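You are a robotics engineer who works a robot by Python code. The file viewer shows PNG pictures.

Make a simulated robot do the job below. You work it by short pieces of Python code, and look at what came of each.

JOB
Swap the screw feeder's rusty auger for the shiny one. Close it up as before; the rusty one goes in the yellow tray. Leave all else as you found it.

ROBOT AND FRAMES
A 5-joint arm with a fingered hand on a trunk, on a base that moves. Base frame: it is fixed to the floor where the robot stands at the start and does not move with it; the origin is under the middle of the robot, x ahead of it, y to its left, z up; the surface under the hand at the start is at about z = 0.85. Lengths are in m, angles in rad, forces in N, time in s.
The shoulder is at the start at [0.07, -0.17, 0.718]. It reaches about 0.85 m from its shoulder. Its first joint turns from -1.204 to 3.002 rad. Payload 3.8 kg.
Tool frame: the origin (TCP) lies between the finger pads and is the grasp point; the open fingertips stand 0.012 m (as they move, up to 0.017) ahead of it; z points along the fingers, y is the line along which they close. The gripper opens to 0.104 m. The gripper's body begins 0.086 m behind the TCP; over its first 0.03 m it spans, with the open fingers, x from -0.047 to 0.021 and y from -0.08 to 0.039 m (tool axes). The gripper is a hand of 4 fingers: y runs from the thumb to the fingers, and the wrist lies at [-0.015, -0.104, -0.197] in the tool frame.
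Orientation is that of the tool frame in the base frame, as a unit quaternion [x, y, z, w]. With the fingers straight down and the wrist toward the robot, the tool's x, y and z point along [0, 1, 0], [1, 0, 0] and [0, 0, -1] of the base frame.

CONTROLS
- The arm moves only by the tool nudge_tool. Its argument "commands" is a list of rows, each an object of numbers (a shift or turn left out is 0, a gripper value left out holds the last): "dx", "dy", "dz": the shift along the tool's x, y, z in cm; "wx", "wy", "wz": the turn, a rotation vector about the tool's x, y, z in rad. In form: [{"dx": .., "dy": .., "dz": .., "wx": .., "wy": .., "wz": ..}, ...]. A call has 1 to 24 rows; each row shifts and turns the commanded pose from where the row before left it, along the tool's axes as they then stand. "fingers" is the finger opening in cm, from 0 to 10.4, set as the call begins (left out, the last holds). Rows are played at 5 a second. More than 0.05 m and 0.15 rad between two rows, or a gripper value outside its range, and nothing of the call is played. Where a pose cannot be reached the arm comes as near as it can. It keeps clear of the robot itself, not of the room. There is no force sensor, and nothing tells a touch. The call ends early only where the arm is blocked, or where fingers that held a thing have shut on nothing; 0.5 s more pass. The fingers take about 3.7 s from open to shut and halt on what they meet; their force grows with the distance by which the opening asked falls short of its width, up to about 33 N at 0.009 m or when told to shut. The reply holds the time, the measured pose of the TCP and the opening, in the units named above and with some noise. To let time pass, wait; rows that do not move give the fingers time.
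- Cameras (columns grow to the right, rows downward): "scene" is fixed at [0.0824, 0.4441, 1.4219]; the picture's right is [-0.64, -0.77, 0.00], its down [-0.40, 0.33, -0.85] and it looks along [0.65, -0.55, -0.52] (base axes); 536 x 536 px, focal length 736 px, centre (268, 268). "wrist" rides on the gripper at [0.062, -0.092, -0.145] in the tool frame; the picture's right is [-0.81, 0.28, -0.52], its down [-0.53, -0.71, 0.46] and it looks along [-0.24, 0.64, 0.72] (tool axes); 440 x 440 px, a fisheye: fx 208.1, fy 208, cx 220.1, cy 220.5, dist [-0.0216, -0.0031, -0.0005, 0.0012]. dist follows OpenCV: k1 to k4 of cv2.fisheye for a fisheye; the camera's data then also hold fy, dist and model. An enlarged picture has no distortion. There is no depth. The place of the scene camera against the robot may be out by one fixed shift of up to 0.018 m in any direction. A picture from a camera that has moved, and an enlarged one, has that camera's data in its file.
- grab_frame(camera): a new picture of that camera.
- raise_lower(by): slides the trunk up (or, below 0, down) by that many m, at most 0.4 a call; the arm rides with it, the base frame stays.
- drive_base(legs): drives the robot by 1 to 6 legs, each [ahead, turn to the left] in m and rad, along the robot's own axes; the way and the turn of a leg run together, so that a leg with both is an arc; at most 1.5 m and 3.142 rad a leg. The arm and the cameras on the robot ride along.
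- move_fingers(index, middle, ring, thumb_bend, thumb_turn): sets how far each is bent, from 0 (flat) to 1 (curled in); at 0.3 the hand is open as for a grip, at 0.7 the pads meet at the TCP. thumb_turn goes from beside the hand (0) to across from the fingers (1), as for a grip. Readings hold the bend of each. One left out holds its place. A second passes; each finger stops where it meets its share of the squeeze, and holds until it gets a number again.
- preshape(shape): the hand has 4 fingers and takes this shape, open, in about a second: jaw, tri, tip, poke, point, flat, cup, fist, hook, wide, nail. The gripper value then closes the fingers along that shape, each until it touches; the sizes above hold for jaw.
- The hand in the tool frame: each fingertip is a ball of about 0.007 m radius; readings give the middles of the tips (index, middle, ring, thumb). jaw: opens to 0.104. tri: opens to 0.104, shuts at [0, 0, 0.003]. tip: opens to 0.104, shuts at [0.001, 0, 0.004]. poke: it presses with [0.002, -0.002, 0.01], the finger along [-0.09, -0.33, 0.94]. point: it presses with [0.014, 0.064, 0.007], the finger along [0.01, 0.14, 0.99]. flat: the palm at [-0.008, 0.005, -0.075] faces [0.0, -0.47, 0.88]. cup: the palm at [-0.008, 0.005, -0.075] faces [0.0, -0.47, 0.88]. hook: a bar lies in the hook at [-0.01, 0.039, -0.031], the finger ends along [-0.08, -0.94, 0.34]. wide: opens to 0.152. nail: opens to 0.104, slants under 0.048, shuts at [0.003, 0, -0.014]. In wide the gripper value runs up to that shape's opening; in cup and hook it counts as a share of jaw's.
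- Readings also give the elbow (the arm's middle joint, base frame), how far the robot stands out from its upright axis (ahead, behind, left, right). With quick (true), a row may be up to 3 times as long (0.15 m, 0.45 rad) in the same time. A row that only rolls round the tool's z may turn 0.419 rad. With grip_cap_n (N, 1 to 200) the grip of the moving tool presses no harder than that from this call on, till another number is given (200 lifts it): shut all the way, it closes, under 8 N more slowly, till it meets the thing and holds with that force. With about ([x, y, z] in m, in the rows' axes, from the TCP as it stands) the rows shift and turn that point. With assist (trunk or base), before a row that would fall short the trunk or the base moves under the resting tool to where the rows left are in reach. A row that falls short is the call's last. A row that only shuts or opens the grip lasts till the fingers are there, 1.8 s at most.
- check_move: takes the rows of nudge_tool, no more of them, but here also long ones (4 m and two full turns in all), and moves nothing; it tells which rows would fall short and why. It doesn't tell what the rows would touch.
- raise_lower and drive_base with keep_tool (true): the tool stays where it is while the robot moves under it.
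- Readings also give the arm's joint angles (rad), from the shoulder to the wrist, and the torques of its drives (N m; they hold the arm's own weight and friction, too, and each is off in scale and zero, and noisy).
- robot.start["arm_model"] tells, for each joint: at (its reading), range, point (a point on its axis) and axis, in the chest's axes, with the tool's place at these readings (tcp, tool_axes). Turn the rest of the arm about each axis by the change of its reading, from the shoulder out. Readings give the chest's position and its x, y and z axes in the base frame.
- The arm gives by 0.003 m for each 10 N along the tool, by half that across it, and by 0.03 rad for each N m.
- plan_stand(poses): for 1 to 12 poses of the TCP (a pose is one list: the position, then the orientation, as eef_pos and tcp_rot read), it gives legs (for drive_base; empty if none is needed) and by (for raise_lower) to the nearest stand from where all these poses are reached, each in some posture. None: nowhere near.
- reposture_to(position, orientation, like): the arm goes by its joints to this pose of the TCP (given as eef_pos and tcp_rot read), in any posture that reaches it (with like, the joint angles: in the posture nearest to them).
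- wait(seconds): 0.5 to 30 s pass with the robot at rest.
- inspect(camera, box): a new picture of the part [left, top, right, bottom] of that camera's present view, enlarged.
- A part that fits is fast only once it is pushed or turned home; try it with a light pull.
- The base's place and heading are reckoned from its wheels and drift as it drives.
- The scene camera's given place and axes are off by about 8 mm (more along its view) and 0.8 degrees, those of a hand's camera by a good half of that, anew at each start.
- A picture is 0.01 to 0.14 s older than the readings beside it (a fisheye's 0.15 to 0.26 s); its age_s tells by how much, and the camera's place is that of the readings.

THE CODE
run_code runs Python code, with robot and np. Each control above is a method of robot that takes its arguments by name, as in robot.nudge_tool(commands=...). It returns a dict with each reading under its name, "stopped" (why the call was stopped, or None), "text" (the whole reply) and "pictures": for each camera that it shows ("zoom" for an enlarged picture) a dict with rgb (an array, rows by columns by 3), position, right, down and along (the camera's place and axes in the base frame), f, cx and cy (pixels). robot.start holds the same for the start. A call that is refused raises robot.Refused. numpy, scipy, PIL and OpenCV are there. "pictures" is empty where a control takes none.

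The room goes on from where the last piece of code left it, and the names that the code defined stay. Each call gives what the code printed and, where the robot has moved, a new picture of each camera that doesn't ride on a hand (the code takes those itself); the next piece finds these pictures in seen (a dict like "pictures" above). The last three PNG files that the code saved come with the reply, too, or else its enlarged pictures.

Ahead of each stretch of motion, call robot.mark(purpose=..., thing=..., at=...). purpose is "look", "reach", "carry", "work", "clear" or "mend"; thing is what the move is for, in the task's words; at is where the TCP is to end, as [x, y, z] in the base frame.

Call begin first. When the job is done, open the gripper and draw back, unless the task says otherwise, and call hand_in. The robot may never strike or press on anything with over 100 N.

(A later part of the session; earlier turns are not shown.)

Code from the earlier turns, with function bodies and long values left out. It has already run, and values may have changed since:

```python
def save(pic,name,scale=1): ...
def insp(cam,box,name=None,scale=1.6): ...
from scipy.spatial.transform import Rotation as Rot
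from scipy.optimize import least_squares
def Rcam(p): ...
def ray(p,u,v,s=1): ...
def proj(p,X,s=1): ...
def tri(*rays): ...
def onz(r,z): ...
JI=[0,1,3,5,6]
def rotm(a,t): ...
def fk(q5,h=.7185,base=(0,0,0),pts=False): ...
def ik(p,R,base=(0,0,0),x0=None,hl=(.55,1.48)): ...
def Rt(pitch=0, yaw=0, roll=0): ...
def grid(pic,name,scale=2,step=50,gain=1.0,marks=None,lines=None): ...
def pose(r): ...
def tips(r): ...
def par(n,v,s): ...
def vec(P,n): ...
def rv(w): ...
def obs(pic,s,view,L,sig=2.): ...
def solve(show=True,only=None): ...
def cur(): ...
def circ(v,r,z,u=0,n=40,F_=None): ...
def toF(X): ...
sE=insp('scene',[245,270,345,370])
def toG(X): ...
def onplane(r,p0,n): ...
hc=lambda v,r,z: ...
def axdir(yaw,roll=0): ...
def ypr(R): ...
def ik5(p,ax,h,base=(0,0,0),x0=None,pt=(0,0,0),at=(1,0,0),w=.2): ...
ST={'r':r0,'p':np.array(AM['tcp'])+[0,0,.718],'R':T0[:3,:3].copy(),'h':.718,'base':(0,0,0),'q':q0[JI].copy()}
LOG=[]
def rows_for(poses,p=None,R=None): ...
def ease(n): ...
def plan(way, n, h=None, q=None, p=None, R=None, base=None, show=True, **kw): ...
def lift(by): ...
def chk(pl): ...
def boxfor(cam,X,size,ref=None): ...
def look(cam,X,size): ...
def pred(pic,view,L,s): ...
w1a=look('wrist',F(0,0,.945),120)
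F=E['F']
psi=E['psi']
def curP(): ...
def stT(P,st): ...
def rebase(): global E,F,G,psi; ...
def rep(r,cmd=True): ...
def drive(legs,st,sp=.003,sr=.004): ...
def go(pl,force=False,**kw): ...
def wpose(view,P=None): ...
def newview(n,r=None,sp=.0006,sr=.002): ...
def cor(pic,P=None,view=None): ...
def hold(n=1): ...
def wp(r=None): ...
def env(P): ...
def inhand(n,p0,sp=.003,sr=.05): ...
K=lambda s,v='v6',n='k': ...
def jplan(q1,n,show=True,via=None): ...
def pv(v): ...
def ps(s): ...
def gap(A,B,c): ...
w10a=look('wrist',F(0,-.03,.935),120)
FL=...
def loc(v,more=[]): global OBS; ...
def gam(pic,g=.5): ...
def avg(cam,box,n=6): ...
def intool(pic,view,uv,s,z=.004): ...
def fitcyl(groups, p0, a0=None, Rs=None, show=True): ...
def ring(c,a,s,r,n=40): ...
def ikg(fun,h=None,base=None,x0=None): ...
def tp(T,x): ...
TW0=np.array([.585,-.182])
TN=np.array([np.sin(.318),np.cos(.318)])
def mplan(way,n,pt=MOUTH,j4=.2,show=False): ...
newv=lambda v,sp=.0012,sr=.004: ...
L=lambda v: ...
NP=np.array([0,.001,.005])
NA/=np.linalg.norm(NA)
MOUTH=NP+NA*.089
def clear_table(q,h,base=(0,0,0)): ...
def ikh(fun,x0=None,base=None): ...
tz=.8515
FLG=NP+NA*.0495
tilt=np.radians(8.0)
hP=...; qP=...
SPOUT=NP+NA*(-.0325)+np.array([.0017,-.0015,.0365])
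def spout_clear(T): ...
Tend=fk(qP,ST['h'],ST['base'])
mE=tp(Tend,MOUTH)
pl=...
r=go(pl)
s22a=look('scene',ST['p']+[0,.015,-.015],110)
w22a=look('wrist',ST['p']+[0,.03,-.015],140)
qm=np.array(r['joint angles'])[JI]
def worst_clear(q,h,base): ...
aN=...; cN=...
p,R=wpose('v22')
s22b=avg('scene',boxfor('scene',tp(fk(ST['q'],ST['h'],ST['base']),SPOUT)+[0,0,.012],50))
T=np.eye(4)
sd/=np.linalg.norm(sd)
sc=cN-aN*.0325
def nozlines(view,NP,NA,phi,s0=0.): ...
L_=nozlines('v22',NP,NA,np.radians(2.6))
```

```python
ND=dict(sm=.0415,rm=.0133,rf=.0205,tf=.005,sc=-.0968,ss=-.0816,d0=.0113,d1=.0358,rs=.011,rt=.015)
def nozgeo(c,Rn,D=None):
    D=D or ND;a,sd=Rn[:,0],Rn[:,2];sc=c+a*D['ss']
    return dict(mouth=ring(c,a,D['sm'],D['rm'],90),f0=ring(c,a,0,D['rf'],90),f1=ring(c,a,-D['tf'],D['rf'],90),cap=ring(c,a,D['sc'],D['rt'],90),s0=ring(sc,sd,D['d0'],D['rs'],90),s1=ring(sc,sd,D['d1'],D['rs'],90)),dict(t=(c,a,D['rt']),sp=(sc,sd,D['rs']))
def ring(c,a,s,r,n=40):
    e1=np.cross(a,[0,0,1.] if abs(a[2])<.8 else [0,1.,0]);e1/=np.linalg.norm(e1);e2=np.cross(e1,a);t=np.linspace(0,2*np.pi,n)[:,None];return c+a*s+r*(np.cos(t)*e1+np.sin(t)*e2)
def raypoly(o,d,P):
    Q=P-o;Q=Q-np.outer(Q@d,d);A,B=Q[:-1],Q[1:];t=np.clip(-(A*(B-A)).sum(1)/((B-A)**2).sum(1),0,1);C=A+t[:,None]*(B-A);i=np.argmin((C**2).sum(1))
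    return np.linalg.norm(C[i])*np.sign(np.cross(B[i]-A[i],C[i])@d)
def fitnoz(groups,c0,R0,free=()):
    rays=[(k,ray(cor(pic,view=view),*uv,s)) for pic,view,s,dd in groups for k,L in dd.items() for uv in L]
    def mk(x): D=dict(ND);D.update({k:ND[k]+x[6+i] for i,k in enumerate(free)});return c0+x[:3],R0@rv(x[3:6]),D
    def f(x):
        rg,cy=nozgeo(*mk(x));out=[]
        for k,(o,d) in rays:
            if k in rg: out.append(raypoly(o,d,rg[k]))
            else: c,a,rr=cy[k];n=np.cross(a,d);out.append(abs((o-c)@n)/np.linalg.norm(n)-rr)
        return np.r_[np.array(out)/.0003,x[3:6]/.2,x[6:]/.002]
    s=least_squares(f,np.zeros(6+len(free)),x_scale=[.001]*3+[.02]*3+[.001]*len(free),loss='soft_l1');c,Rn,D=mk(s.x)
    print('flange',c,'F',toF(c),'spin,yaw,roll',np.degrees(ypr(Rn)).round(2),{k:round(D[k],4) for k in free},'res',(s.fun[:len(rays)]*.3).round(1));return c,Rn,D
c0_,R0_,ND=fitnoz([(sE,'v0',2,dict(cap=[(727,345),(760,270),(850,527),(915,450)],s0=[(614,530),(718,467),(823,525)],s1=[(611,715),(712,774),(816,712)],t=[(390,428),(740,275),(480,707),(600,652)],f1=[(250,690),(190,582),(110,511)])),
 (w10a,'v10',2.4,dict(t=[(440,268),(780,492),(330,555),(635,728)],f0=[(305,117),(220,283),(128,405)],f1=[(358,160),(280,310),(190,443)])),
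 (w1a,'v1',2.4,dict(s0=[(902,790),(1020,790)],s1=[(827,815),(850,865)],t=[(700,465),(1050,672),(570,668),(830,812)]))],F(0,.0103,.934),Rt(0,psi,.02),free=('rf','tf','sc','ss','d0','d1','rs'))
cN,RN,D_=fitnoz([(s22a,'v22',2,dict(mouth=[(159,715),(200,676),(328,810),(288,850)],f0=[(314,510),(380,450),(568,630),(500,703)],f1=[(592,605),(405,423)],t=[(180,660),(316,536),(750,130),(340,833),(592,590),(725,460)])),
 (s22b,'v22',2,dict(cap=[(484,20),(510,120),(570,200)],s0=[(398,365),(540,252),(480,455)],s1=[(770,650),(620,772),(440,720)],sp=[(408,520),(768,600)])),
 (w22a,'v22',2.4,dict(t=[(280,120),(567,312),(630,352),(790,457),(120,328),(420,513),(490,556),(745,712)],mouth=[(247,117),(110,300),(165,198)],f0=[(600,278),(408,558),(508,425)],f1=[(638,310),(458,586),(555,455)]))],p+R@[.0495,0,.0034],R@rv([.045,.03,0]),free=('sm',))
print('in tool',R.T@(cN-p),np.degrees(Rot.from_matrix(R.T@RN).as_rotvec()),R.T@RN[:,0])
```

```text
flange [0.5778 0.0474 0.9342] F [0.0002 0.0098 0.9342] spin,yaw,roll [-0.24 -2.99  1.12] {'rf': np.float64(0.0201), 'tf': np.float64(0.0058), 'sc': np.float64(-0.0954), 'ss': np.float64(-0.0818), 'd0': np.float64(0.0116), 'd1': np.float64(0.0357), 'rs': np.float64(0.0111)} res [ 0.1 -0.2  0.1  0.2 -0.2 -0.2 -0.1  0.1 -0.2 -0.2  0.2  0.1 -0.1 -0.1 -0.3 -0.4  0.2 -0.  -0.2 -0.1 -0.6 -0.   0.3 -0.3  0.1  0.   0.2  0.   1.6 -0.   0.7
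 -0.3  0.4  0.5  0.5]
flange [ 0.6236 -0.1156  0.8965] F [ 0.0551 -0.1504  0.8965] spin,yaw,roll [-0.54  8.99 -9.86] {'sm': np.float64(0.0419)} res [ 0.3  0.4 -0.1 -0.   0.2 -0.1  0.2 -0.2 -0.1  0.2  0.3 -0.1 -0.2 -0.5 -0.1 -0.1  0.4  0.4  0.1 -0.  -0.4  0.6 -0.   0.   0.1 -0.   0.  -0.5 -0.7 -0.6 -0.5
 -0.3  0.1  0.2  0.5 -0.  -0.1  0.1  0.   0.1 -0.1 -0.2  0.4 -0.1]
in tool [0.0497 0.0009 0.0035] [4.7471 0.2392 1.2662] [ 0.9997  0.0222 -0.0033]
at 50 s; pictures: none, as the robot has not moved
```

```python
ND['sm']=.0419
NF=np.array([.0497,.0007,.0033]);NR=rv(np.radians([4.5,.6,1.0]));NA=NR[:,0]
def nozpose(T): return tp(T,NF),T[:3,:3]@NR
def placefun(q,T):
    c,Rn=nozpose(T);a=ypr(Rn);return np.r_[c-[.62,-.114,tz+.0058+.0201*np.cos(tilt)],.2*(a[2]+tilt),.2*a[0],.01*(q[2]-.195)]
b=(ST['base'][0]-.048,ST['base'][1]+.0012,ST['base'][2])
qP,hP,f_=ikh(placefun,base=b);print(qP,hP,f_,clear_table(qP,hP,b),worst_clear(qP,hP,b))
robot.mark(purpose='mend',thing='clear nozzle of the screw feeder',at=fk(qP,hP,b)[:3,3].tolist())
r=lift(hP+.012-ST['h'])
r=drive([(-.048,0)],'b3')
qP,hP,f_=ikh(placefun);print(qP,hP)
robot.mark(purpose='carry',thing='clear nozzle of the screw feeder',at=fk(qP,hP,ST['base'])[:3,3].tolist())
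r=go(jplan(qP,6));print('clear at bottom',clear_table(np.array(r['joint angles'])[JI],hP,ST['base']))
newview('v23');newv('v23');s23a=look('scene',ST['p']+[0,.015,-.015],110);grid(s23a,'a.png',2,gain=1.5)
w23a=look('wrist',ST['p']+[0,.03,-.015],140);grid(w23a,'b.png',2.4,gain=1.4)
w23b=look('wrist',F(0,-.01,.92),60);grid(w23b,'c.png',2.4,gain=1.4);pred(w23b,'v23',FL,2.4)
pred(s23a,'v23',['TIP("v23",0)','TIP("v23",1)'],2)
```

```text
[ 2.1555 -0.0244  0.195  -1.6158 -0.2057] 0.686476089146149 [-0. -0. -0. -0. -0.  0.] 0.08012469949078681 0.06197733806006167
t 50.4 stop the arm was blocked; the commanded pose is now the measured one | tcp [ 0.6294 -0.163   0.9113] F [ 0.0635 -0.1973  0.9113] pyr [  3.99  10.26 -10.14] | err mm [ -1.5   0.3 -34.9] deg [ 0.01 -0.13  0.07]
   q [ 2.199 -0.024  0.326 -1.792 -0.244] chest [-0.0015, -0.0002, 0.6633] h 0.6985 gap 0.0242 tq [14.55  1.08  0.92  5.87 -0.08  0.58 -0.02]
t 51.6 stop None | tcp [ 0.5835 -0.1622  0.9116] F [ 0.0177 -0.1991  0.9116] pyr [  3.99  10.26 -10.14] | err mm [ -0.1  -1.7 -34.6] deg [ 0.01 -0.13 -0.06]
   q [ 2.204 -0.024  0.312 -1.784 -0.244] chest [-0.0473, 0.0015, 0.6624] h 0.6985 gap 0.024 tq [15.85 -0.62  1.04  5.56 -0.08  0.71  0.06]
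   odo [-0.0473  0.0015 -0.0236] [-0.0464, 0.0001, -0.019]
[ 2.157  -0.0218  0.195  -1.6173 -0.2078] 0.6857307476406664
  [ 0.589  -0.1607  0.941 ] [ 3.9 10.1 -9.9] [ 2.2063 -0.0255  0.2794 -1.7543 -0.2388] tab 0.107
  [ 0.5968 -0.161   0.9332] [ 4.   9.8 -9.7] [ 2.1964 -0.0248  0.2626 -1.7269 -0.2326] tab 0.104
  [ 0.6057 -0.1613  0.924 ] [ 4.1  9.5 -9.4] [ 2.185  -0.0239  0.243  -1.6952 -0.2254] tab 0.100
  [ 0.6143 -0.1617  0.9146] [ 4.2  9.1 -9.1] [ 2.1736 -0.0231  0.2234 -1.6634 -0.2182] tab 0.096
  [ 0.6215 -0.162   0.9064] [ 4.3  8.8 -8.8] [ 2.1637 -0.0223  0.2066 -1.6361 -0.212 ] tab 0.092
  [ 0.6264 -0.1622  0.9006] [ 4.4  8.6 -8.6] [ 2.157  -0.0218  0.195  -1.6173 -0.2078] tab 0.089
t 53.2 stop None | tcp [ 0.6251 -0.1629  0.8668] F [ 0.0592 -0.1974  0.8668] pyr [ 4.63  8.7  -8.73] | err mm [ -1.2  -0.6 -33.8] deg [-0.05 -0.28  0.13]
   q [ 2.131 -0.021  0.26  -1.653 -0.213] chest [-0.0472, 0.0016, 0.6626] h 0.6985 gap 0.0155 tq [15.06  0.06  0.79  5.78 -0.03  0.04  0.  ]
clear at bottom 0.0716485606120662
[('F(-pw,pb,pz)', -10939, -9298), ('F(-pw,-pb,pz)', -5826, -4591), ('F(pw,pb,pz)', 645, -95), ('F(pw,-pb,pz)', 906, 232), ('F(pi,-pb,pz)', 610, 19), ('F(-pi,-pb,pz)', -1940, -1807), ('F(-pi,pb,pz)', -3369, -3283), ('F(-pw,pb,bz)', -2433, -837), ('F(-pw,-pb,bz)', -1538, -87)]
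[('TIP("v23",0)', 530, 618), ('TIP("v23",1)', 603, 554)]
at 53 s; pictures: scene, a.png, b.png, c.png
```

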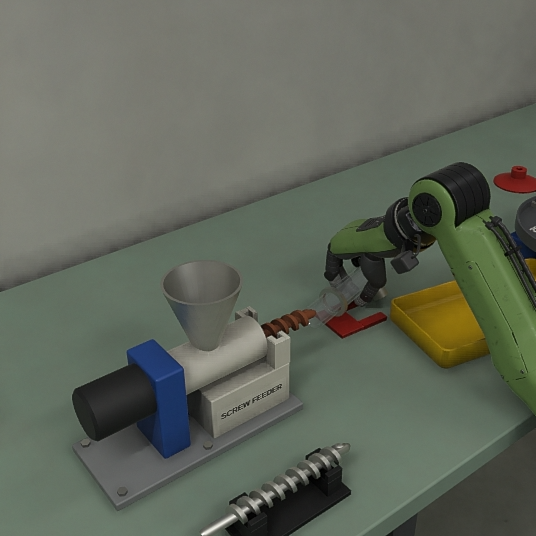

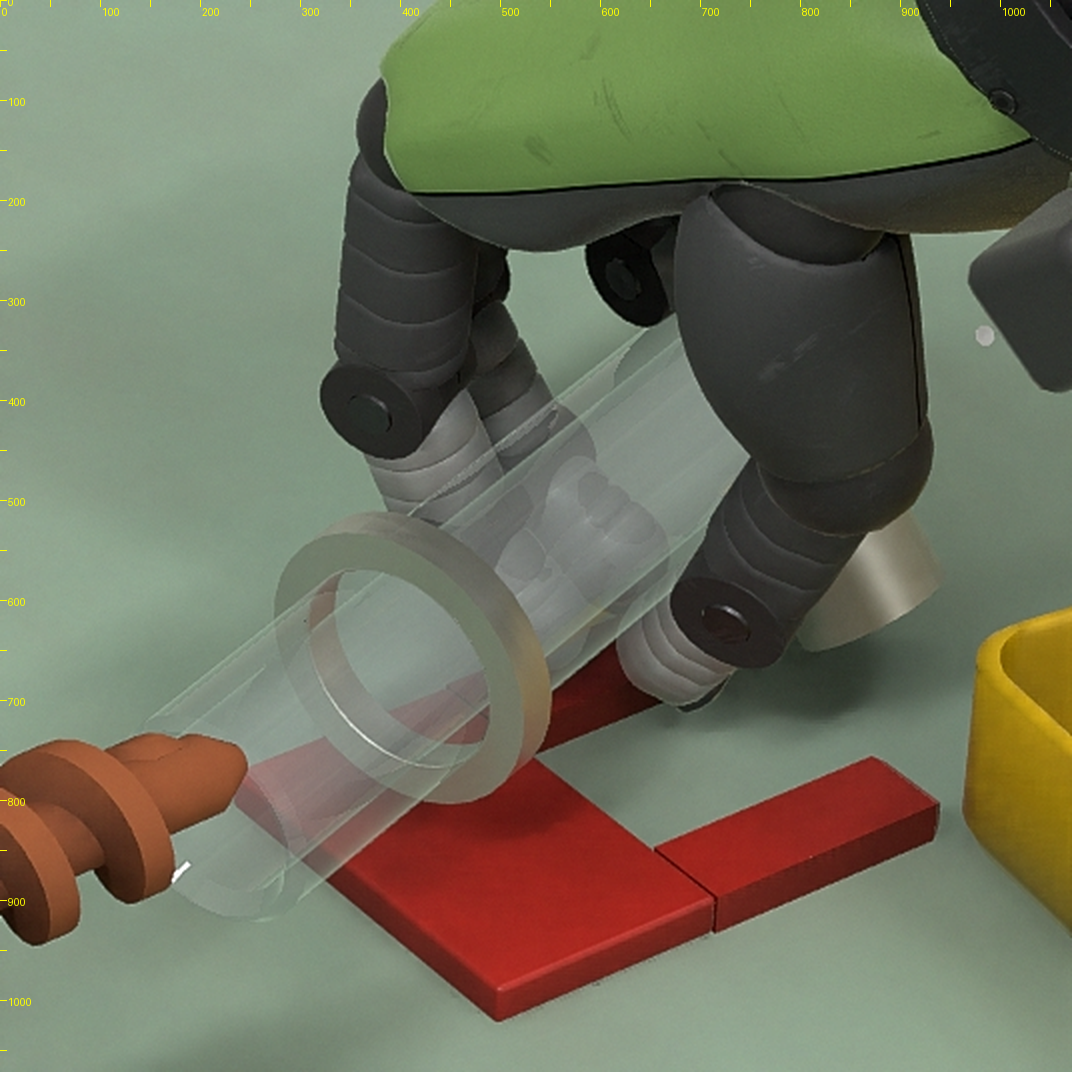

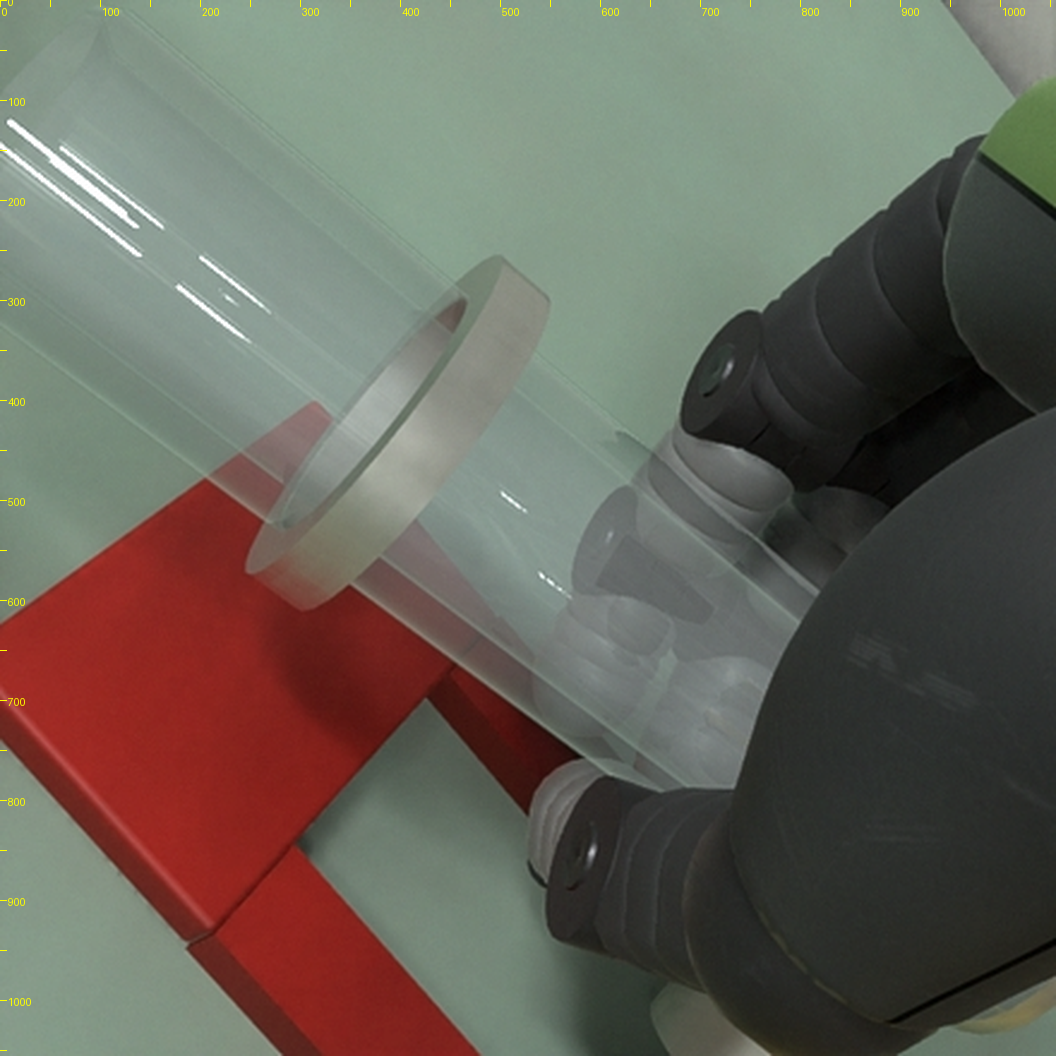

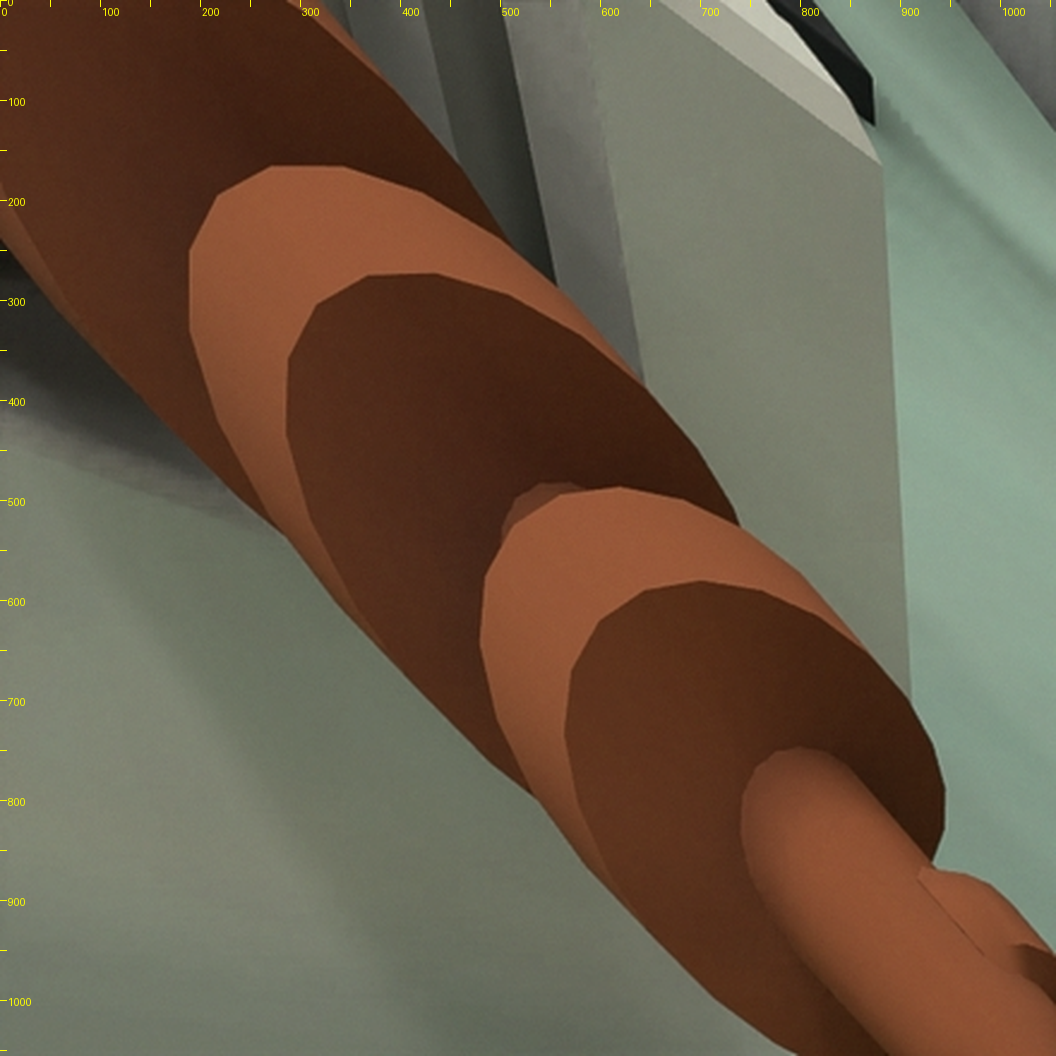

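```python
class Halt(Exception): pass
def resync(r):
    ST['q']=np.array(r['joint angles'])[JI];ST['h']=r['chest position'][2]-.0003;rebase()
def guard(r,tol=.005):
    if r['stopped'] or 'out of reach' in r['text']: resync(r);raise Halt(str(r['stopped'])+' (state resynced)')
    if np.linalg.norm(wp(r)[0]-ST['p'])>tol: raise Halt('pose error')
    return r
def go(pl,force=False,tol=.005,minclear=.06,**kw):
    rows=rows_for(pl['poses']);t=robot.check_move(commands=rows)['text']
    if not force and (not t.startswith('every row') or pl['e']>.0015): raise Halt(f"not played e={pl['e']}: "+t)
    c=min(clear_table(q,ST['h'],ST['base']) for q in pl.get('qs',[pl['q']]))
    if c<minclear: raise Halt(f'not played, elbow {c}')
    r=robot.nudge_tool(commands=rows,**kw);ST['p'],ST['R']=pl['poses'][-1];ST['q']=pl['q'];rep(r);print('   elbow clear %.3f'%clear_table(np.array(r['joint angles'])[JI],ST['h'],ST['base']));return guard(r,tol)
def lift(by,tol=.005):
    c=clear_table(np.array(ST['r']['joint angles'])[JI],ST['h']+by,ST['base'])
    if by<0 and c<.06: raise Halt(f'not lowered, elbow {c}')
    r=robot.raise_lower(by=float(by));ST['h']+=by;ST['p']=ST['p']+[0,0,by];rep(r);return guard(r,tol)
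_drive=drive
def drive(legs,st,**kw): return guard(_drive(legs,st,**kw),.006)
print(r['text']);print(LOG[-3]['text'])
resync(r);print(ST['p'],wp()[0])
p,R=wpose('v23')
cN,RN,D_=fitnoz([(s23a,'v23',2,dict(mouth=[(250,920),(289,870)],f0=[(274,605),(345,533),(525,725),(455,803)],f1=[(552,700),(380,512)],t=[(150,716),(276,615),(410,510),(640,332),(295,905),(553,690)],cap=[(614,375)],s1=[(941,578),(880,628),(815,650)],sp=[(915,520),(795,628)])),
 (w23a,'v23',2.4,dict(t=[(110,0),(440,275),(535,352),(815,588),(0,330),(262,520),(355,582),(585,755)],f0=[(497,255),(246,568),(400,430)],f1=[(550,300),(303,611),(450,475)],s1=[(651,1010),(690,1050)]))],np.array([.62,-.114,.878]),Rt(-.4,.15,-.14))
print('in tool',R.T@(cN-p),np.degrees(Rot.from_matrix(R.T@RN).as_rotvec()))
L_=list(nozgeo(cN,RN)[0].values());grid(cor(s23a),'a.png',2,gain=1.5,lines=L_)
sT2=insp('scene',[380,250,536,406]);grid(sT2,'b.png',2,gain=1.4)
wf=robot.grab_frame(camera='wrist')['pictures']['wrist'];grid(wf,'c.png',2.2,gain=1.3)
```

```text
time_s: 53.2
eef_pos: [0.6259, -0.1636, 0.8668]
tcp_rot: [0.647, 0.758, -0.019, 0.084]
finger_gap: 0.0155
shape: tri
bend: [0.7, 0.7, 1.0, 0.65, 1.0]
fingertips: [[0.0075, 0.0096, 0.0008], [-0.0091, 0.0092, 0.0011], [-0.0256, -0.0042, -0.0659], [0.0005, -0.0085, 0.0017]]
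joint angles: [2.131, -0.021, 0.0, 0.26, 0.0, -1.653, -0.213]
joint torques: [15.06, 0.06, 0.79, 5.78, -0.03, 0.04, 0.0]
elbow: [0.2906, -0.1729, 0.8673]
joints allow a turn about the tool's z of: [0.0, 0.0]
trunk travel left (down, up): [-0.114, 0.826]
robot x, y, heading: [-0.0463, 0.0001, -0.019]
stands out: [0.728, 0.272, 0.309, 0.309]
chest position: [-0.0472, 0.0016, 0.6626]
chest axes: [[0.9997, -0.0238, 0.0002], [0.0238, 0.9997, 0.0], [-0.0002, 0.0, 1.0]]
time_s: 50.4
eef_pos: [0.6302, -0.1637, 0.9113]
tcp_rot: [0.636, 0.766, -0.03, 0.09]
finger_gap: 0.0242
shape: tri
bend: [0.61, 0.61, 1.0, 0.61, 1.0]
fingertips: [[0.0092, 0.0198, 0.0039], [-0.0095, 0.0195, 0.0033], [-0.0256, -0.0042, -0.0659], [0.0009, -0.0199, 0.003]]
joint angles: [2.199, -0.024, 0.0, 0.326, 0.0, -1.792, -0.244]
joint torques: [14.55, 1.08, 0.92, 5.87, -0.08, 0.58, -0.02]
elbow: [0.323, -0.168, 0.8857]
trunk travel left (down, up): [-0.114, 0.826]
robot x, y, heading: [0.0022, 0.0022, -0.025]
stands out: [0.69, 0.272, 0.309, 0.309]
chest position: [-0.0015, -0.0002, 0.6633]
chest axes: [[0.9997, -0.0247, 0.001], [0.0247, 0.9997, -0.0003], [-0.001, 0.0003, 1.0]]
stopped: the arm was blocked; the commanded pose is now the measured one
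[ 0.6252 -0.1628  0.8664] [ 0.6251 -0.1629  0.8668]
flange [ 0.6146 -0.1079  0.8897] F [ 0.0457 -0.1431  0.8897] spin,yaw,roll [-46.11  11.39   0.71] {} res [ 1.8 -0.5 -0.8 -1.3 -0.2  0.2  0.  -1.1 -1.  -0.6 -0.5 -0.4  0.7  0.4 11.1 -0.2 -0.6 -0.2  0.1 -0.5  0.   0.3  0.6  0.7 -2.1 -1.9 -2.2 -1.6  0.9 -0.7  0.4
  1.3 -0.1  0.3 -1.5  0.4]
in tool [ 0.0518  0.0005 -0.0312] [50.4318  8.1415 -6.051 ]
at 53 s; pictures: a.png, b.png, c.png
```

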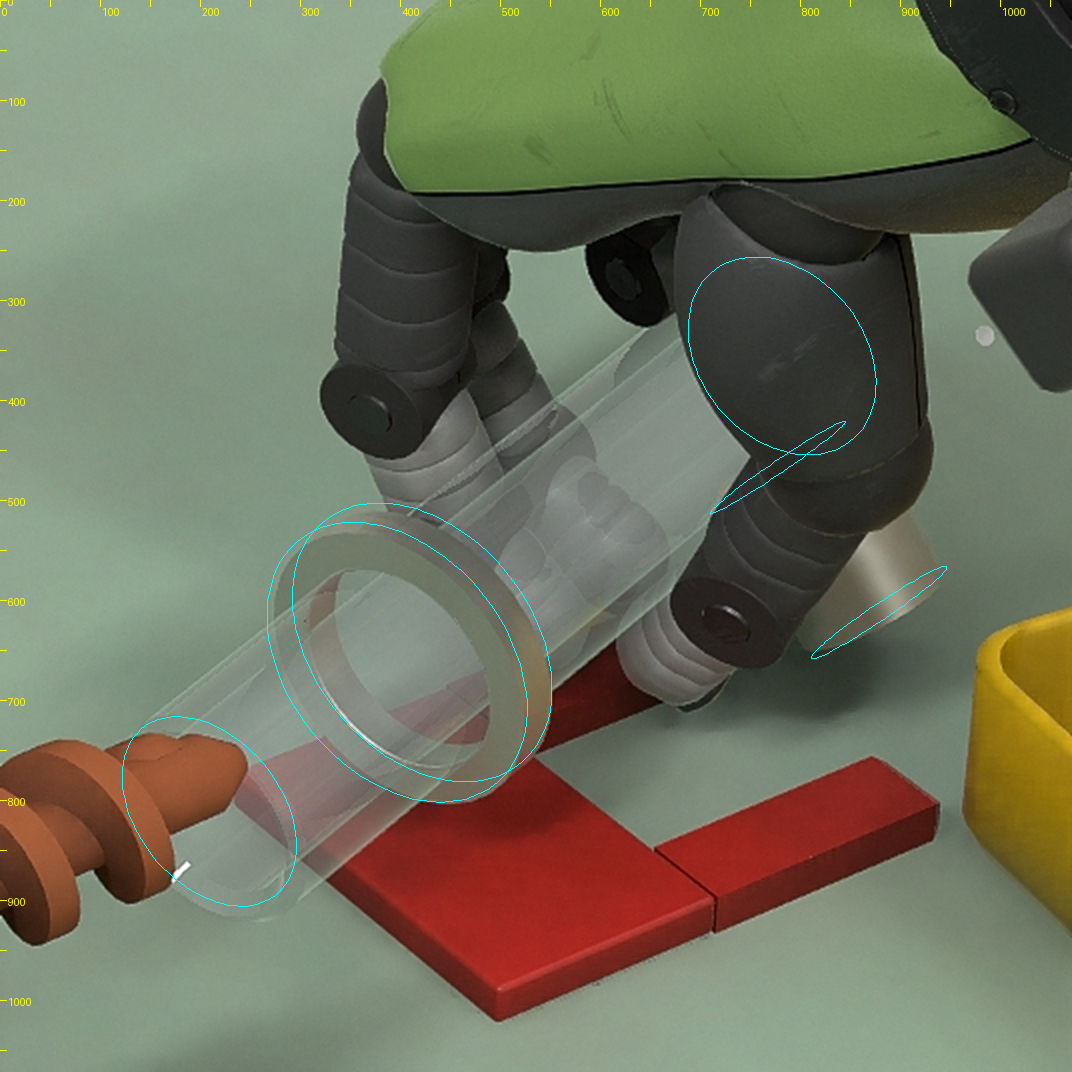

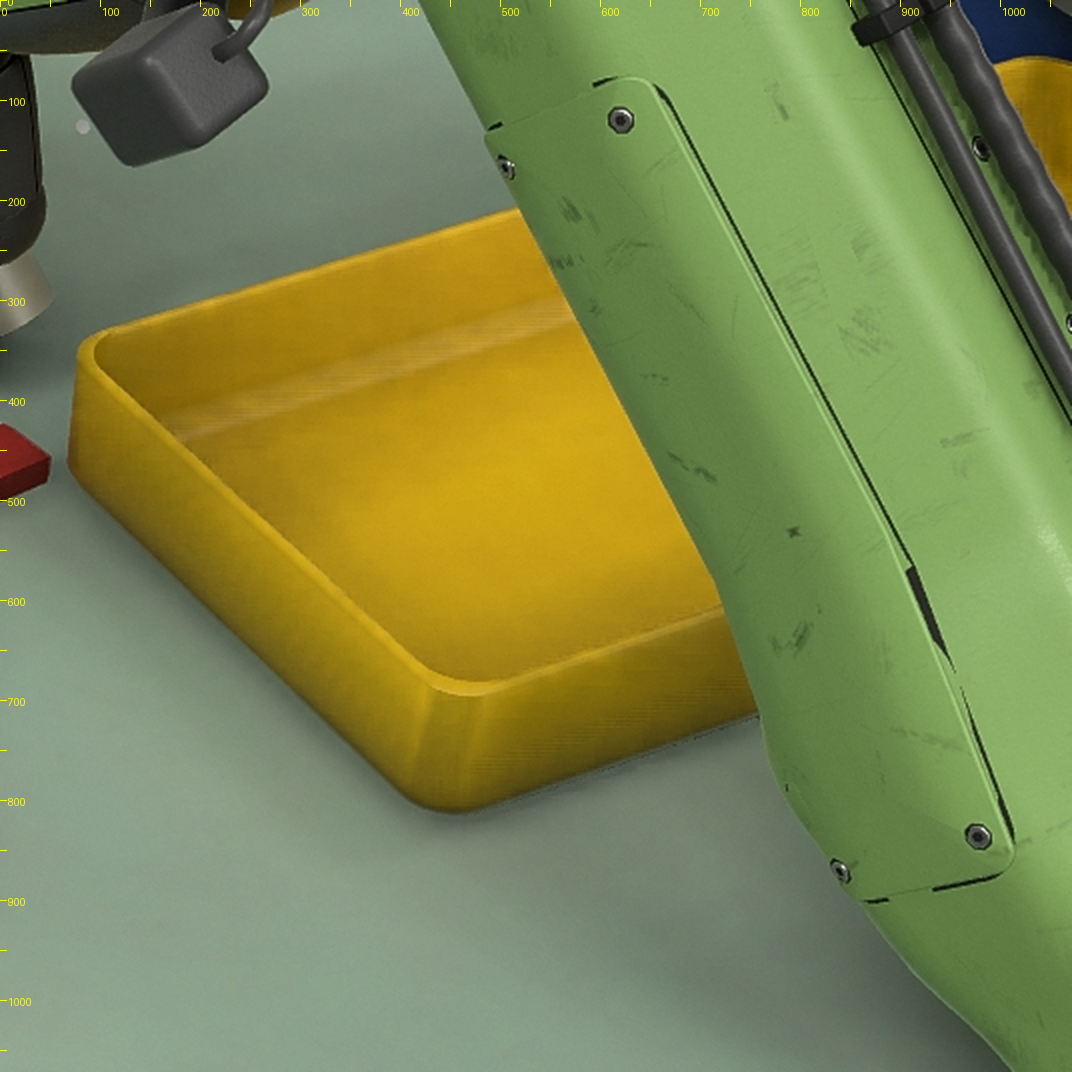

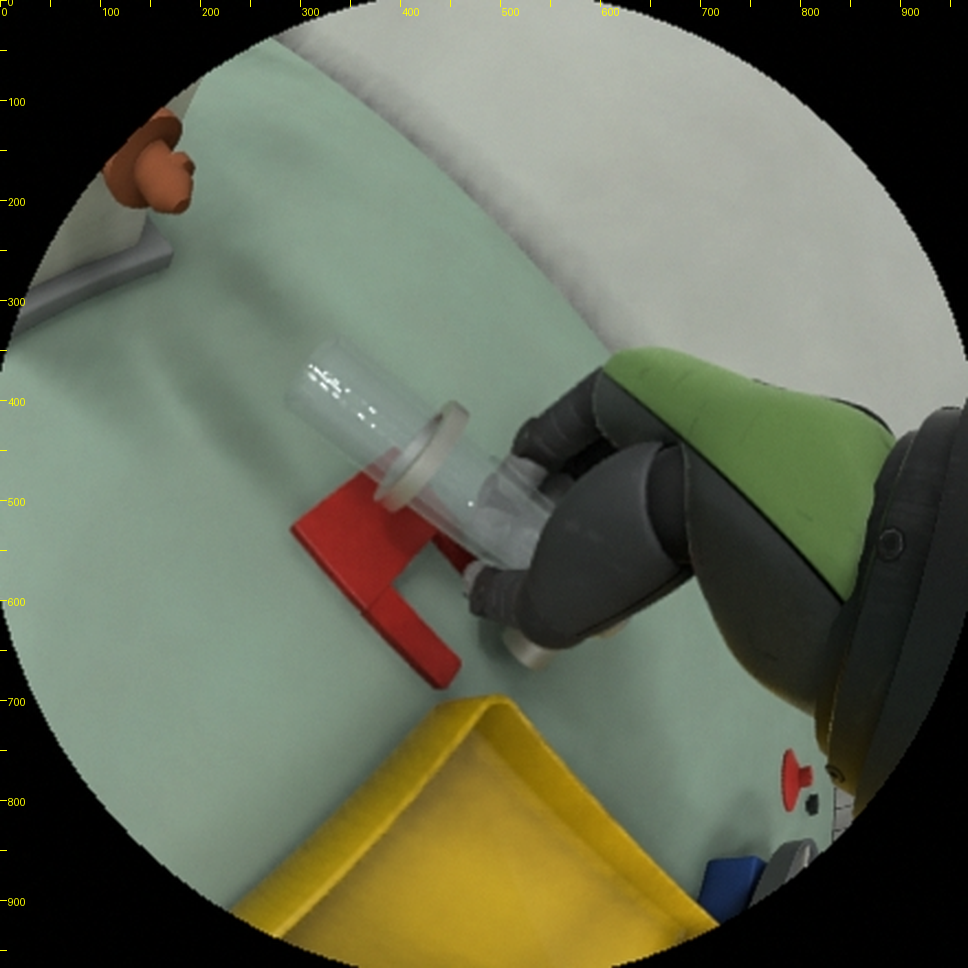

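```python
cl=[onz(ray(cor(s23a),*uv,2),tz+.0058) for uv in [(499,990),(716,897),(656,848),(238,773)]];print(np.array(cl))
for X,uv in zip(cl[1:],[(212,937),(293,842),(317,400)]): obs(w23a,2.4,'v23',[(f'np.array({X.round(5).tolist()})',*uv)],5)
obs(w23b,2.4,'v23',[('F(pw,-pb,pz)',883,166)],15)
obs(s23a,2,'v23',[('TIP("v23",3)',668,650)],5)
loc('v23');p,R=wpose('v23')
gs=(s23a,'v23',2,dict(mouth=[(250,920),(289,870)],f0=[(274,605),(345,533),(525,725),(455,803)],f1=[(552,700),(380,512)],t=[(150,716),(276,615),(410,510),(640,332),(295,905),(553,690)],s1=[(941,578),(880,628),(815,650)],sp=[(915,520),(795,628)]))
gw=(w23a,'v23',2.4,dict(t=[(110,0),(440,275),(535,352),(815,588),(0,330),(262,520),(355,582),(585,755)],f0=[(497,255),(246,568),(400,430)],f1=[(550,300),(303,611),(450,475)],s1=[(651,1010),(690,1050)]))
for g in ([gs],[gw],[gs,gw]):
    cN,RN,D_=fitnoz(g,np.array([.62,-.114,.882]),Rt(-.6,.15,-.1))
    print('  in tool',R.T@(cN-p),np.degrees(Rot.from_matrix(R.T@RN).as_rotvec()),'spout low',min(nozgeo(cN,RN)[0]['s1'],key=lambda x:x[2]))
L_=list(nozgeo(cN,RN)[0].values());grid(cor(s23a),'a.png',2,gain=1.5,lines=L_)
print('tray',[onz(ray(cor(sT2),*uv,2),tz) for uv in [(70,470),(410,800),(500,808),(755,715)]])
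```

```text
[[ 0.5861 -0.0998  0.8573]
 [ 0.5815 -0.1353  0.8573]
 [ 0.5941 -0.1374  0.8573]
 [ 0.6427 -0.1078  0.8573]]
b3x=-0.0011±0.0012; b3y=0.0003±0.0020; b3t=-0.0006±0.0029
  res v23 np.array([0.5941, -0.13735, 0.8573]) [-2.3827 10.432 ]
  res v23 TIP("v23",3) [16.6884 17.5867]
rms 1.30717138700517
true tcp F [ 0.0588 -0.1984  0.8649] [ 4.5569  8.6171 -8.8196] cmd F [ 0.059  -0.1983  0.8664] [ 4.5241  8.7349 -8.8136]
flange [ 0.6185 -0.1123  0.8848] F [ 0.0498 -0.1473  0.8848] spin,yaw,roll [-38.23   9.52  -2.23] {} res [ 0.4  0.1 -0.1 -0.1 -0.  -0.2  0.1 -0.1  0.1  0.3  0.2 -0.1 -0.  -0.1  0.2 -0.4  0.  -0.2 -0.4]
  in tool [ 0.0482  0.0038 -0.0274] [42.6499  6.1869 -2.832 ] spout low [ 0.6188 -0.1956  0.8531]
flange [ 0.6209 -0.1111  0.8835] F [ 0.0521 -0.146   0.8835] spin,yaw,roll [-22.33   8.71  -1.87] {} res [-0.1 -0.1  0.1 -0.   0.1  0.1 -0.4  0.1 -0.  -0.1 -0.2  0.4  0.2 -0.  -0.7  0.3]
  in tool [ 0.0492  0.0062 -0.026 ] [26.8439  6.9182 -1.1779] spout low [ 0.63   -0.1928  0.8489]
flange [ 0.6168 -0.1103  0.8867] F [ 0.048  -0.1455  0.8867] spin,yaw,roll [-38.45   9.66  -1.98] {} res [ 0.5  0.2 -0.3 -0.3  0.  -0.1  0.2 -0.3 -0.2  0.   0.  -0.3  0.1  0.   0.2 -0.4  0.1 -0.1 -0.5  0.2 -0.2 -0.1 -0.7 -1.3 -0.9 -1.2 -0.3 -0.1 -0.9 -0.1  0.4
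 -0.6 -0.1 -0.9  1.2]
  in tool [ 0.05    0.0026 -0.0297] [42.8598  6.3906 -3.0637] spout low [ 0.6172 -0.1936  0.8547]
tray [array([ 0.576 , -0.1787,  0.8515]), array([ 0.4724, -0.1494,  0.8515]), array([ 0.4608, -0.1593,  0.8515]), array([ 0.447 , -0.2138,  0.8515])]
at 53 s; pictures: a.png
```

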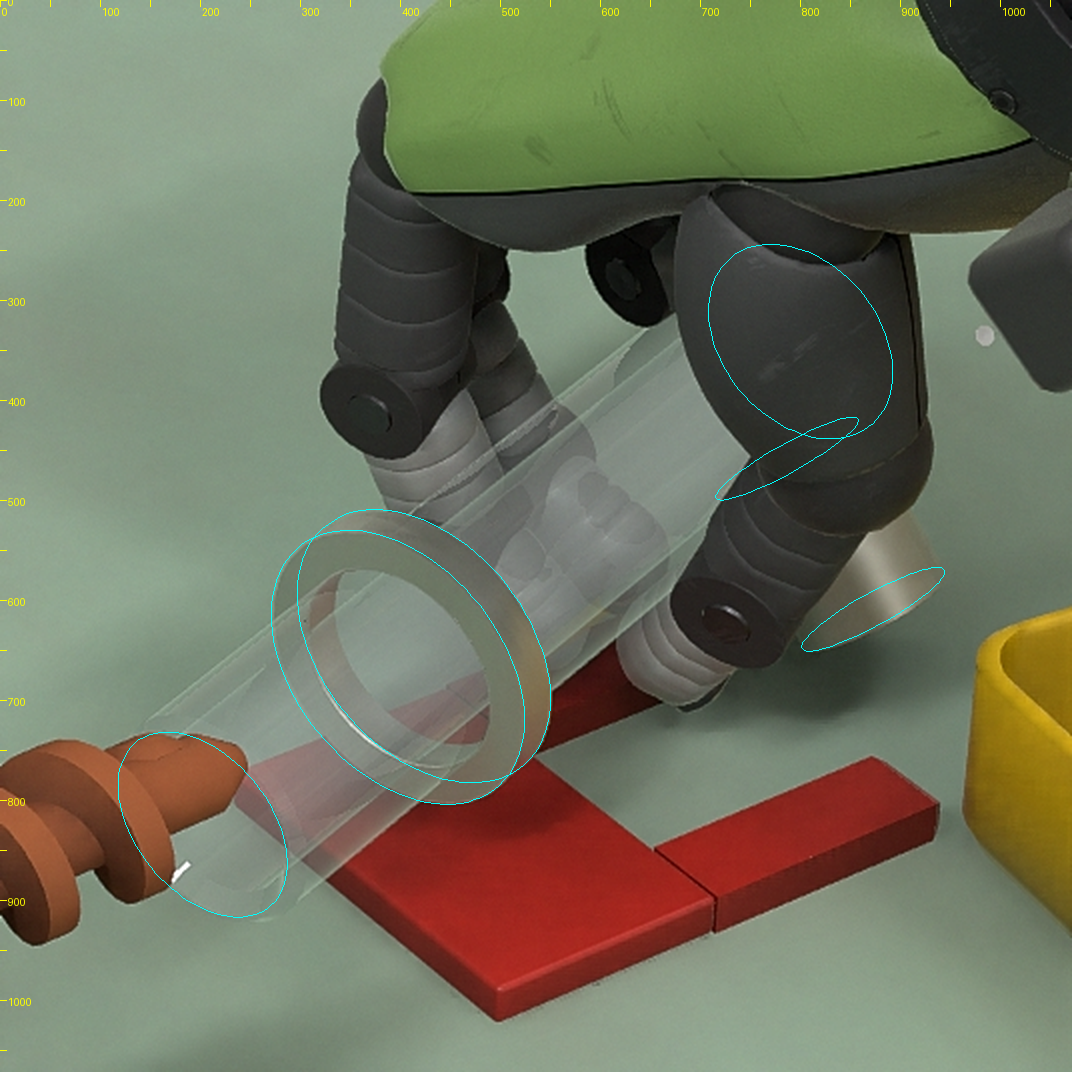

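```python
robot.mark(purpose='mend',thing='clear nozzle of the screw feeder',at=[.603,-.166,.87])
r=go(hold(),fingers=2.7);print(r['fingertips'])
newview('v24');newv('v24');c24=np.array([.615,-.15,.88]);s24a=look('scene',c24,110);grid(s24a,'a.png',2,gain=1.5)
w24a=look('wrist',ST['p']+[0,.015,.005],160);grid(w24a,'b.png',2.4,gain=1.4)
```

```text
Traceback (most recent call last):
  File "code63", line 3, in <module>
    r=go(hold(),fingers=2.7);print(r['fingertips'])
  File "code61", line 13, in go
    if c<minclear: raise Halt(f'not played, elbow {c}')
                   ^^^^^^^^^^^^^^^^^^^^^^^^^^^^^^^^^^^^
Halt: not played, elbow 0.05435386958910694
at 53 s; pictures: scene
```

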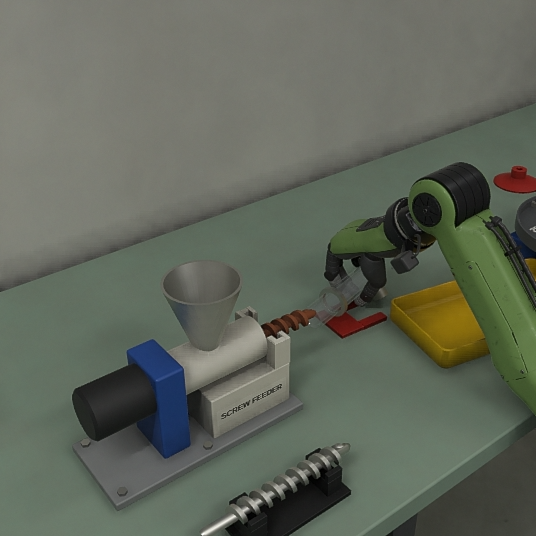

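```python
def outward(q=None):
    P=fk(ST['q'] if q is None else q,ST['h'],ST['base'],pts=True)[1];d=P[3]-P[1];return d/np.linalg.norm(d)
d=ST['q'][2]-.195;qs_=ST['q']+np.array([.46*d,0,-d,.54*d,0])
r=go(dict(poses=[(ST['p']+.0008*outward(),ST['R'])],q=qs_,e=0),fingers=2.7);print(r['fingertips']);rebase()
newview('v24');newv('v24');c24=np.array([.615,-.15,.88]);s24a=look('scene',c24,110);grid(s24a,'a.png',2,gain=1.5)
w24a=look('wrist',ST['p']+[0,.015,.005],160);grid(w24a,'b.png',2.4,gain=1.4)
```

```text
t 54.5 stop None | tcp [ 0.6251 -0.1639  0.8667] F [ 0.0593 -0.1985  0.8667] pyr [ 4.63  8.64 -8.73] | err mm [-0.4 -0.2 -0.2] deg [ 0.1  -0.09 -0.07]
   q [ 2.138 -0.021  0.244 -1.642 -0.211] chest [-0.0474, 0.0015, 0.6626] h 0.6623 gap 0.0263 tq [15.21 -0.9   0.82  5.   -0.09  0.42  0.  ]
   elbow clear 0.056
[[0.0075, 0.0159, 0.0023], [-0.0088, 0.014, 0.001], [-0.0256, -0.0042, -0.0659], [0.0011, -0.0134, 0.0002]]
at 55 s; pictures: scene, a.png, b.png
```

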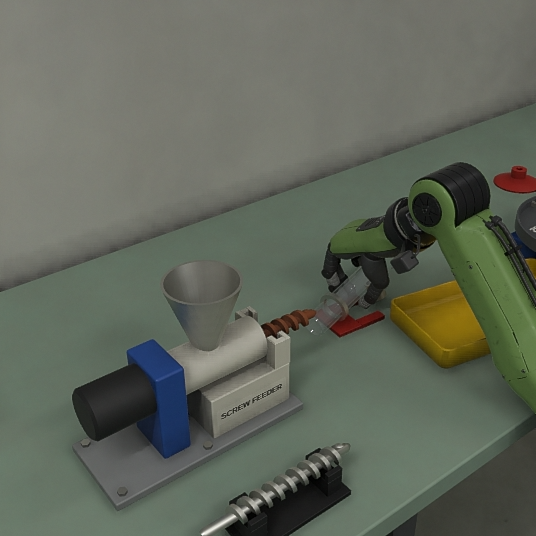

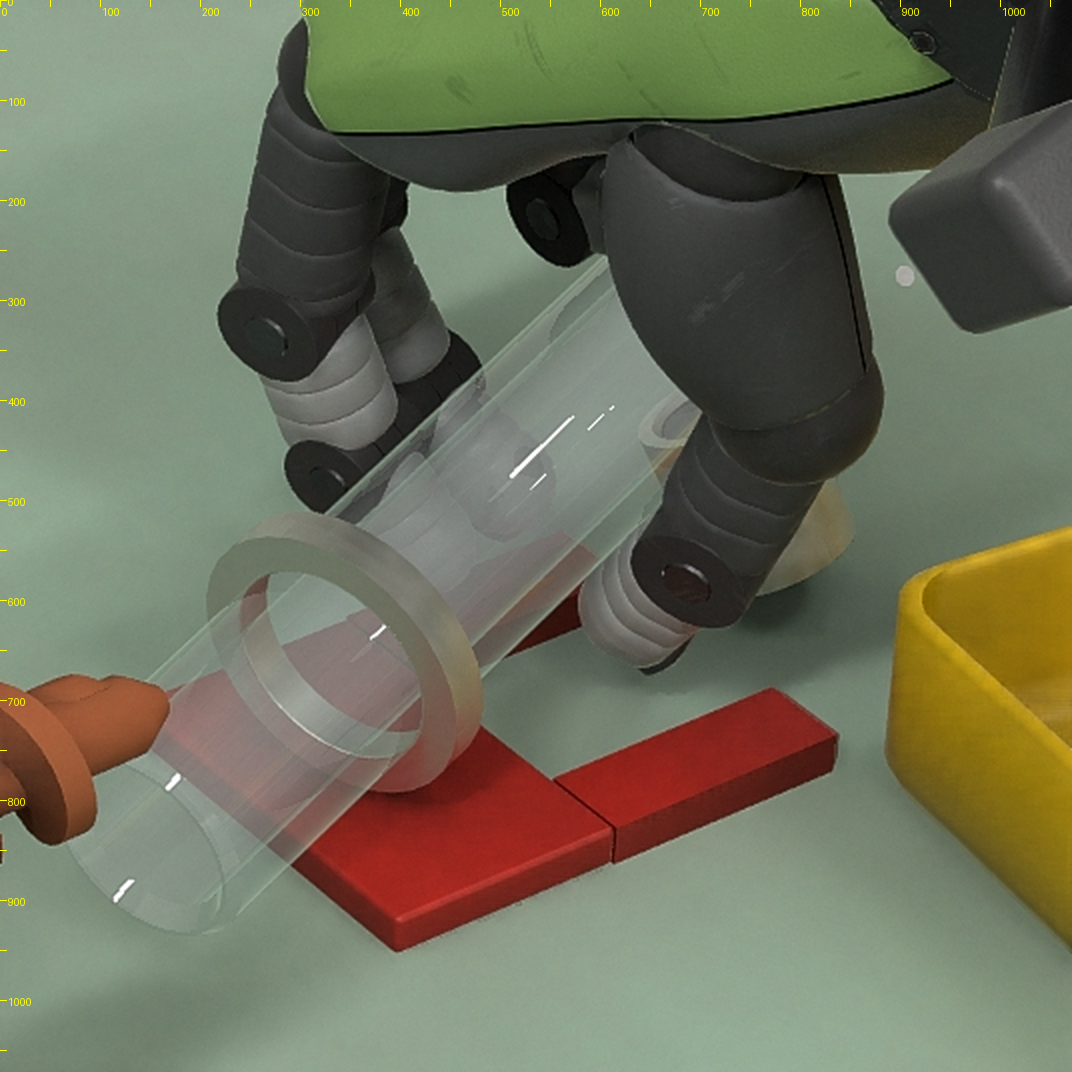

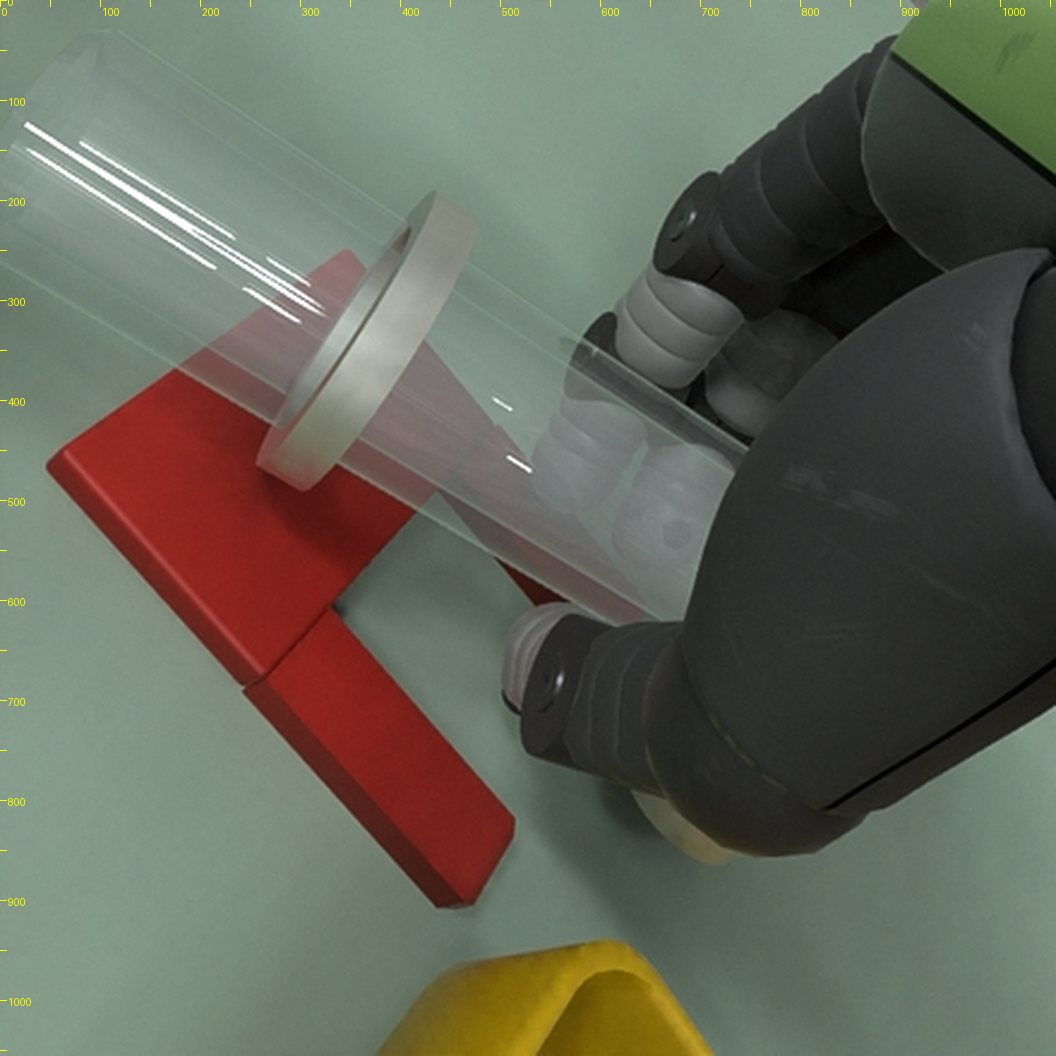

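```python
gs=(s24a,'v24',2,dict(mouth=[(185,934),(224,890),(72,848),(170,790)],f0=[(207,600),(275,537),(456,720),(388,792)],f1=[(483,695),(300,511)],t=[(150,679),(340,505),(600,258),(240,913),(483,667)],s1=[(853,530),(800,585),(758,596)],sp=[(832,485),(648,452)],s0=[(639,432),(685,398)]))
gw=(w24a,'v24',2.4,dict(t=[(125,33),(405,222),(468,266),(750,455),(0,265),(270,425),(340,465),(600,620)],f0=[(436,191),(256,462),(360,335)],f1=[(478,222),(304,491),(402,365)],s1=[(635,797),(670,840),(720,865)]))
for g in ([gw],[gs,gw],[gs]):
    cN,RN,D_=fitnoz(g,np.array([.617,-.114,.879]),Rt(-.5,.15,-.1))
    print('  spout low',min(nozgeo(cN,RN)[0]['s1'],key=lambda x:x[2]),'flange low',min(nozgeo(cN,RN)[0]['f0'],key=lambda x:x[2]))
p,R=wpose('v24');print(R.T@(cN-RN[:,0]*.049-p))
```

```text
flange [ 0.6173 -0.1133  0.8764] F [ 0.0486 -0.1484  0.8764] spin,yaw,roll [-26.28   9.13  -8.07] {} res [ 0.1 -0.1 -0.2 -0.3  0.1  0.  -0.1 -0.1  0.2  0.   0.   0.2  0.1 -0.2  0.   0.1 -0. ]
  spout low [ 0.624  -0.1958  0.8511] flange low [ 0.6181 -0.116   0.8565]
flange [ 0.6169 -0.1131  0.8766] F [ 0.0482 -0.1483  0.8766] spin,yaw,roll [-27.35   9.67  -7.37] {} res [ 0.3  0.  -0.4  0.2 -0.1 -0.3 -0.2 -0.1 -0.1 -0.  -0.4 -0.6  0.1 -0.  -1.   0.2 -0.6 -0.  -0.5 -0.7  0.2  1.1  0.  -0.  -0.2 -0.1 -0.  -0.1 -0.3 -0.2  0.2
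 -0.1 -0.2  0.2  0.  -0.4  0.5  0.3 -0.1]
  spout low [ 0.624  -0.1962  0.8504] flange low [ 0.6177 -0.1156  0.8567]
flange [ 0.6212 -0.1177  0.872 ] F [ 0.0528 -0.1526  0.872 ] spin,yaw,roll [-28.58   9.68  -7.27] {} res [ 0.4 -0.1 -0.1  0.   0.   0.  -0.1 -0.1  0.1  0.3 -0.2 -0.3  0.4  0.  -1.1  0.1 -0.4  0.2 -0.2 -1.  -0.   0.6]
  spout low [ 0.6275 -0.2008  0.8458] flange low [ 0.622  -0.1202  0.8521]
[-0.004   0.0048 -0.0107]
at 55 s; pictures: none, as the robot has not moved
```

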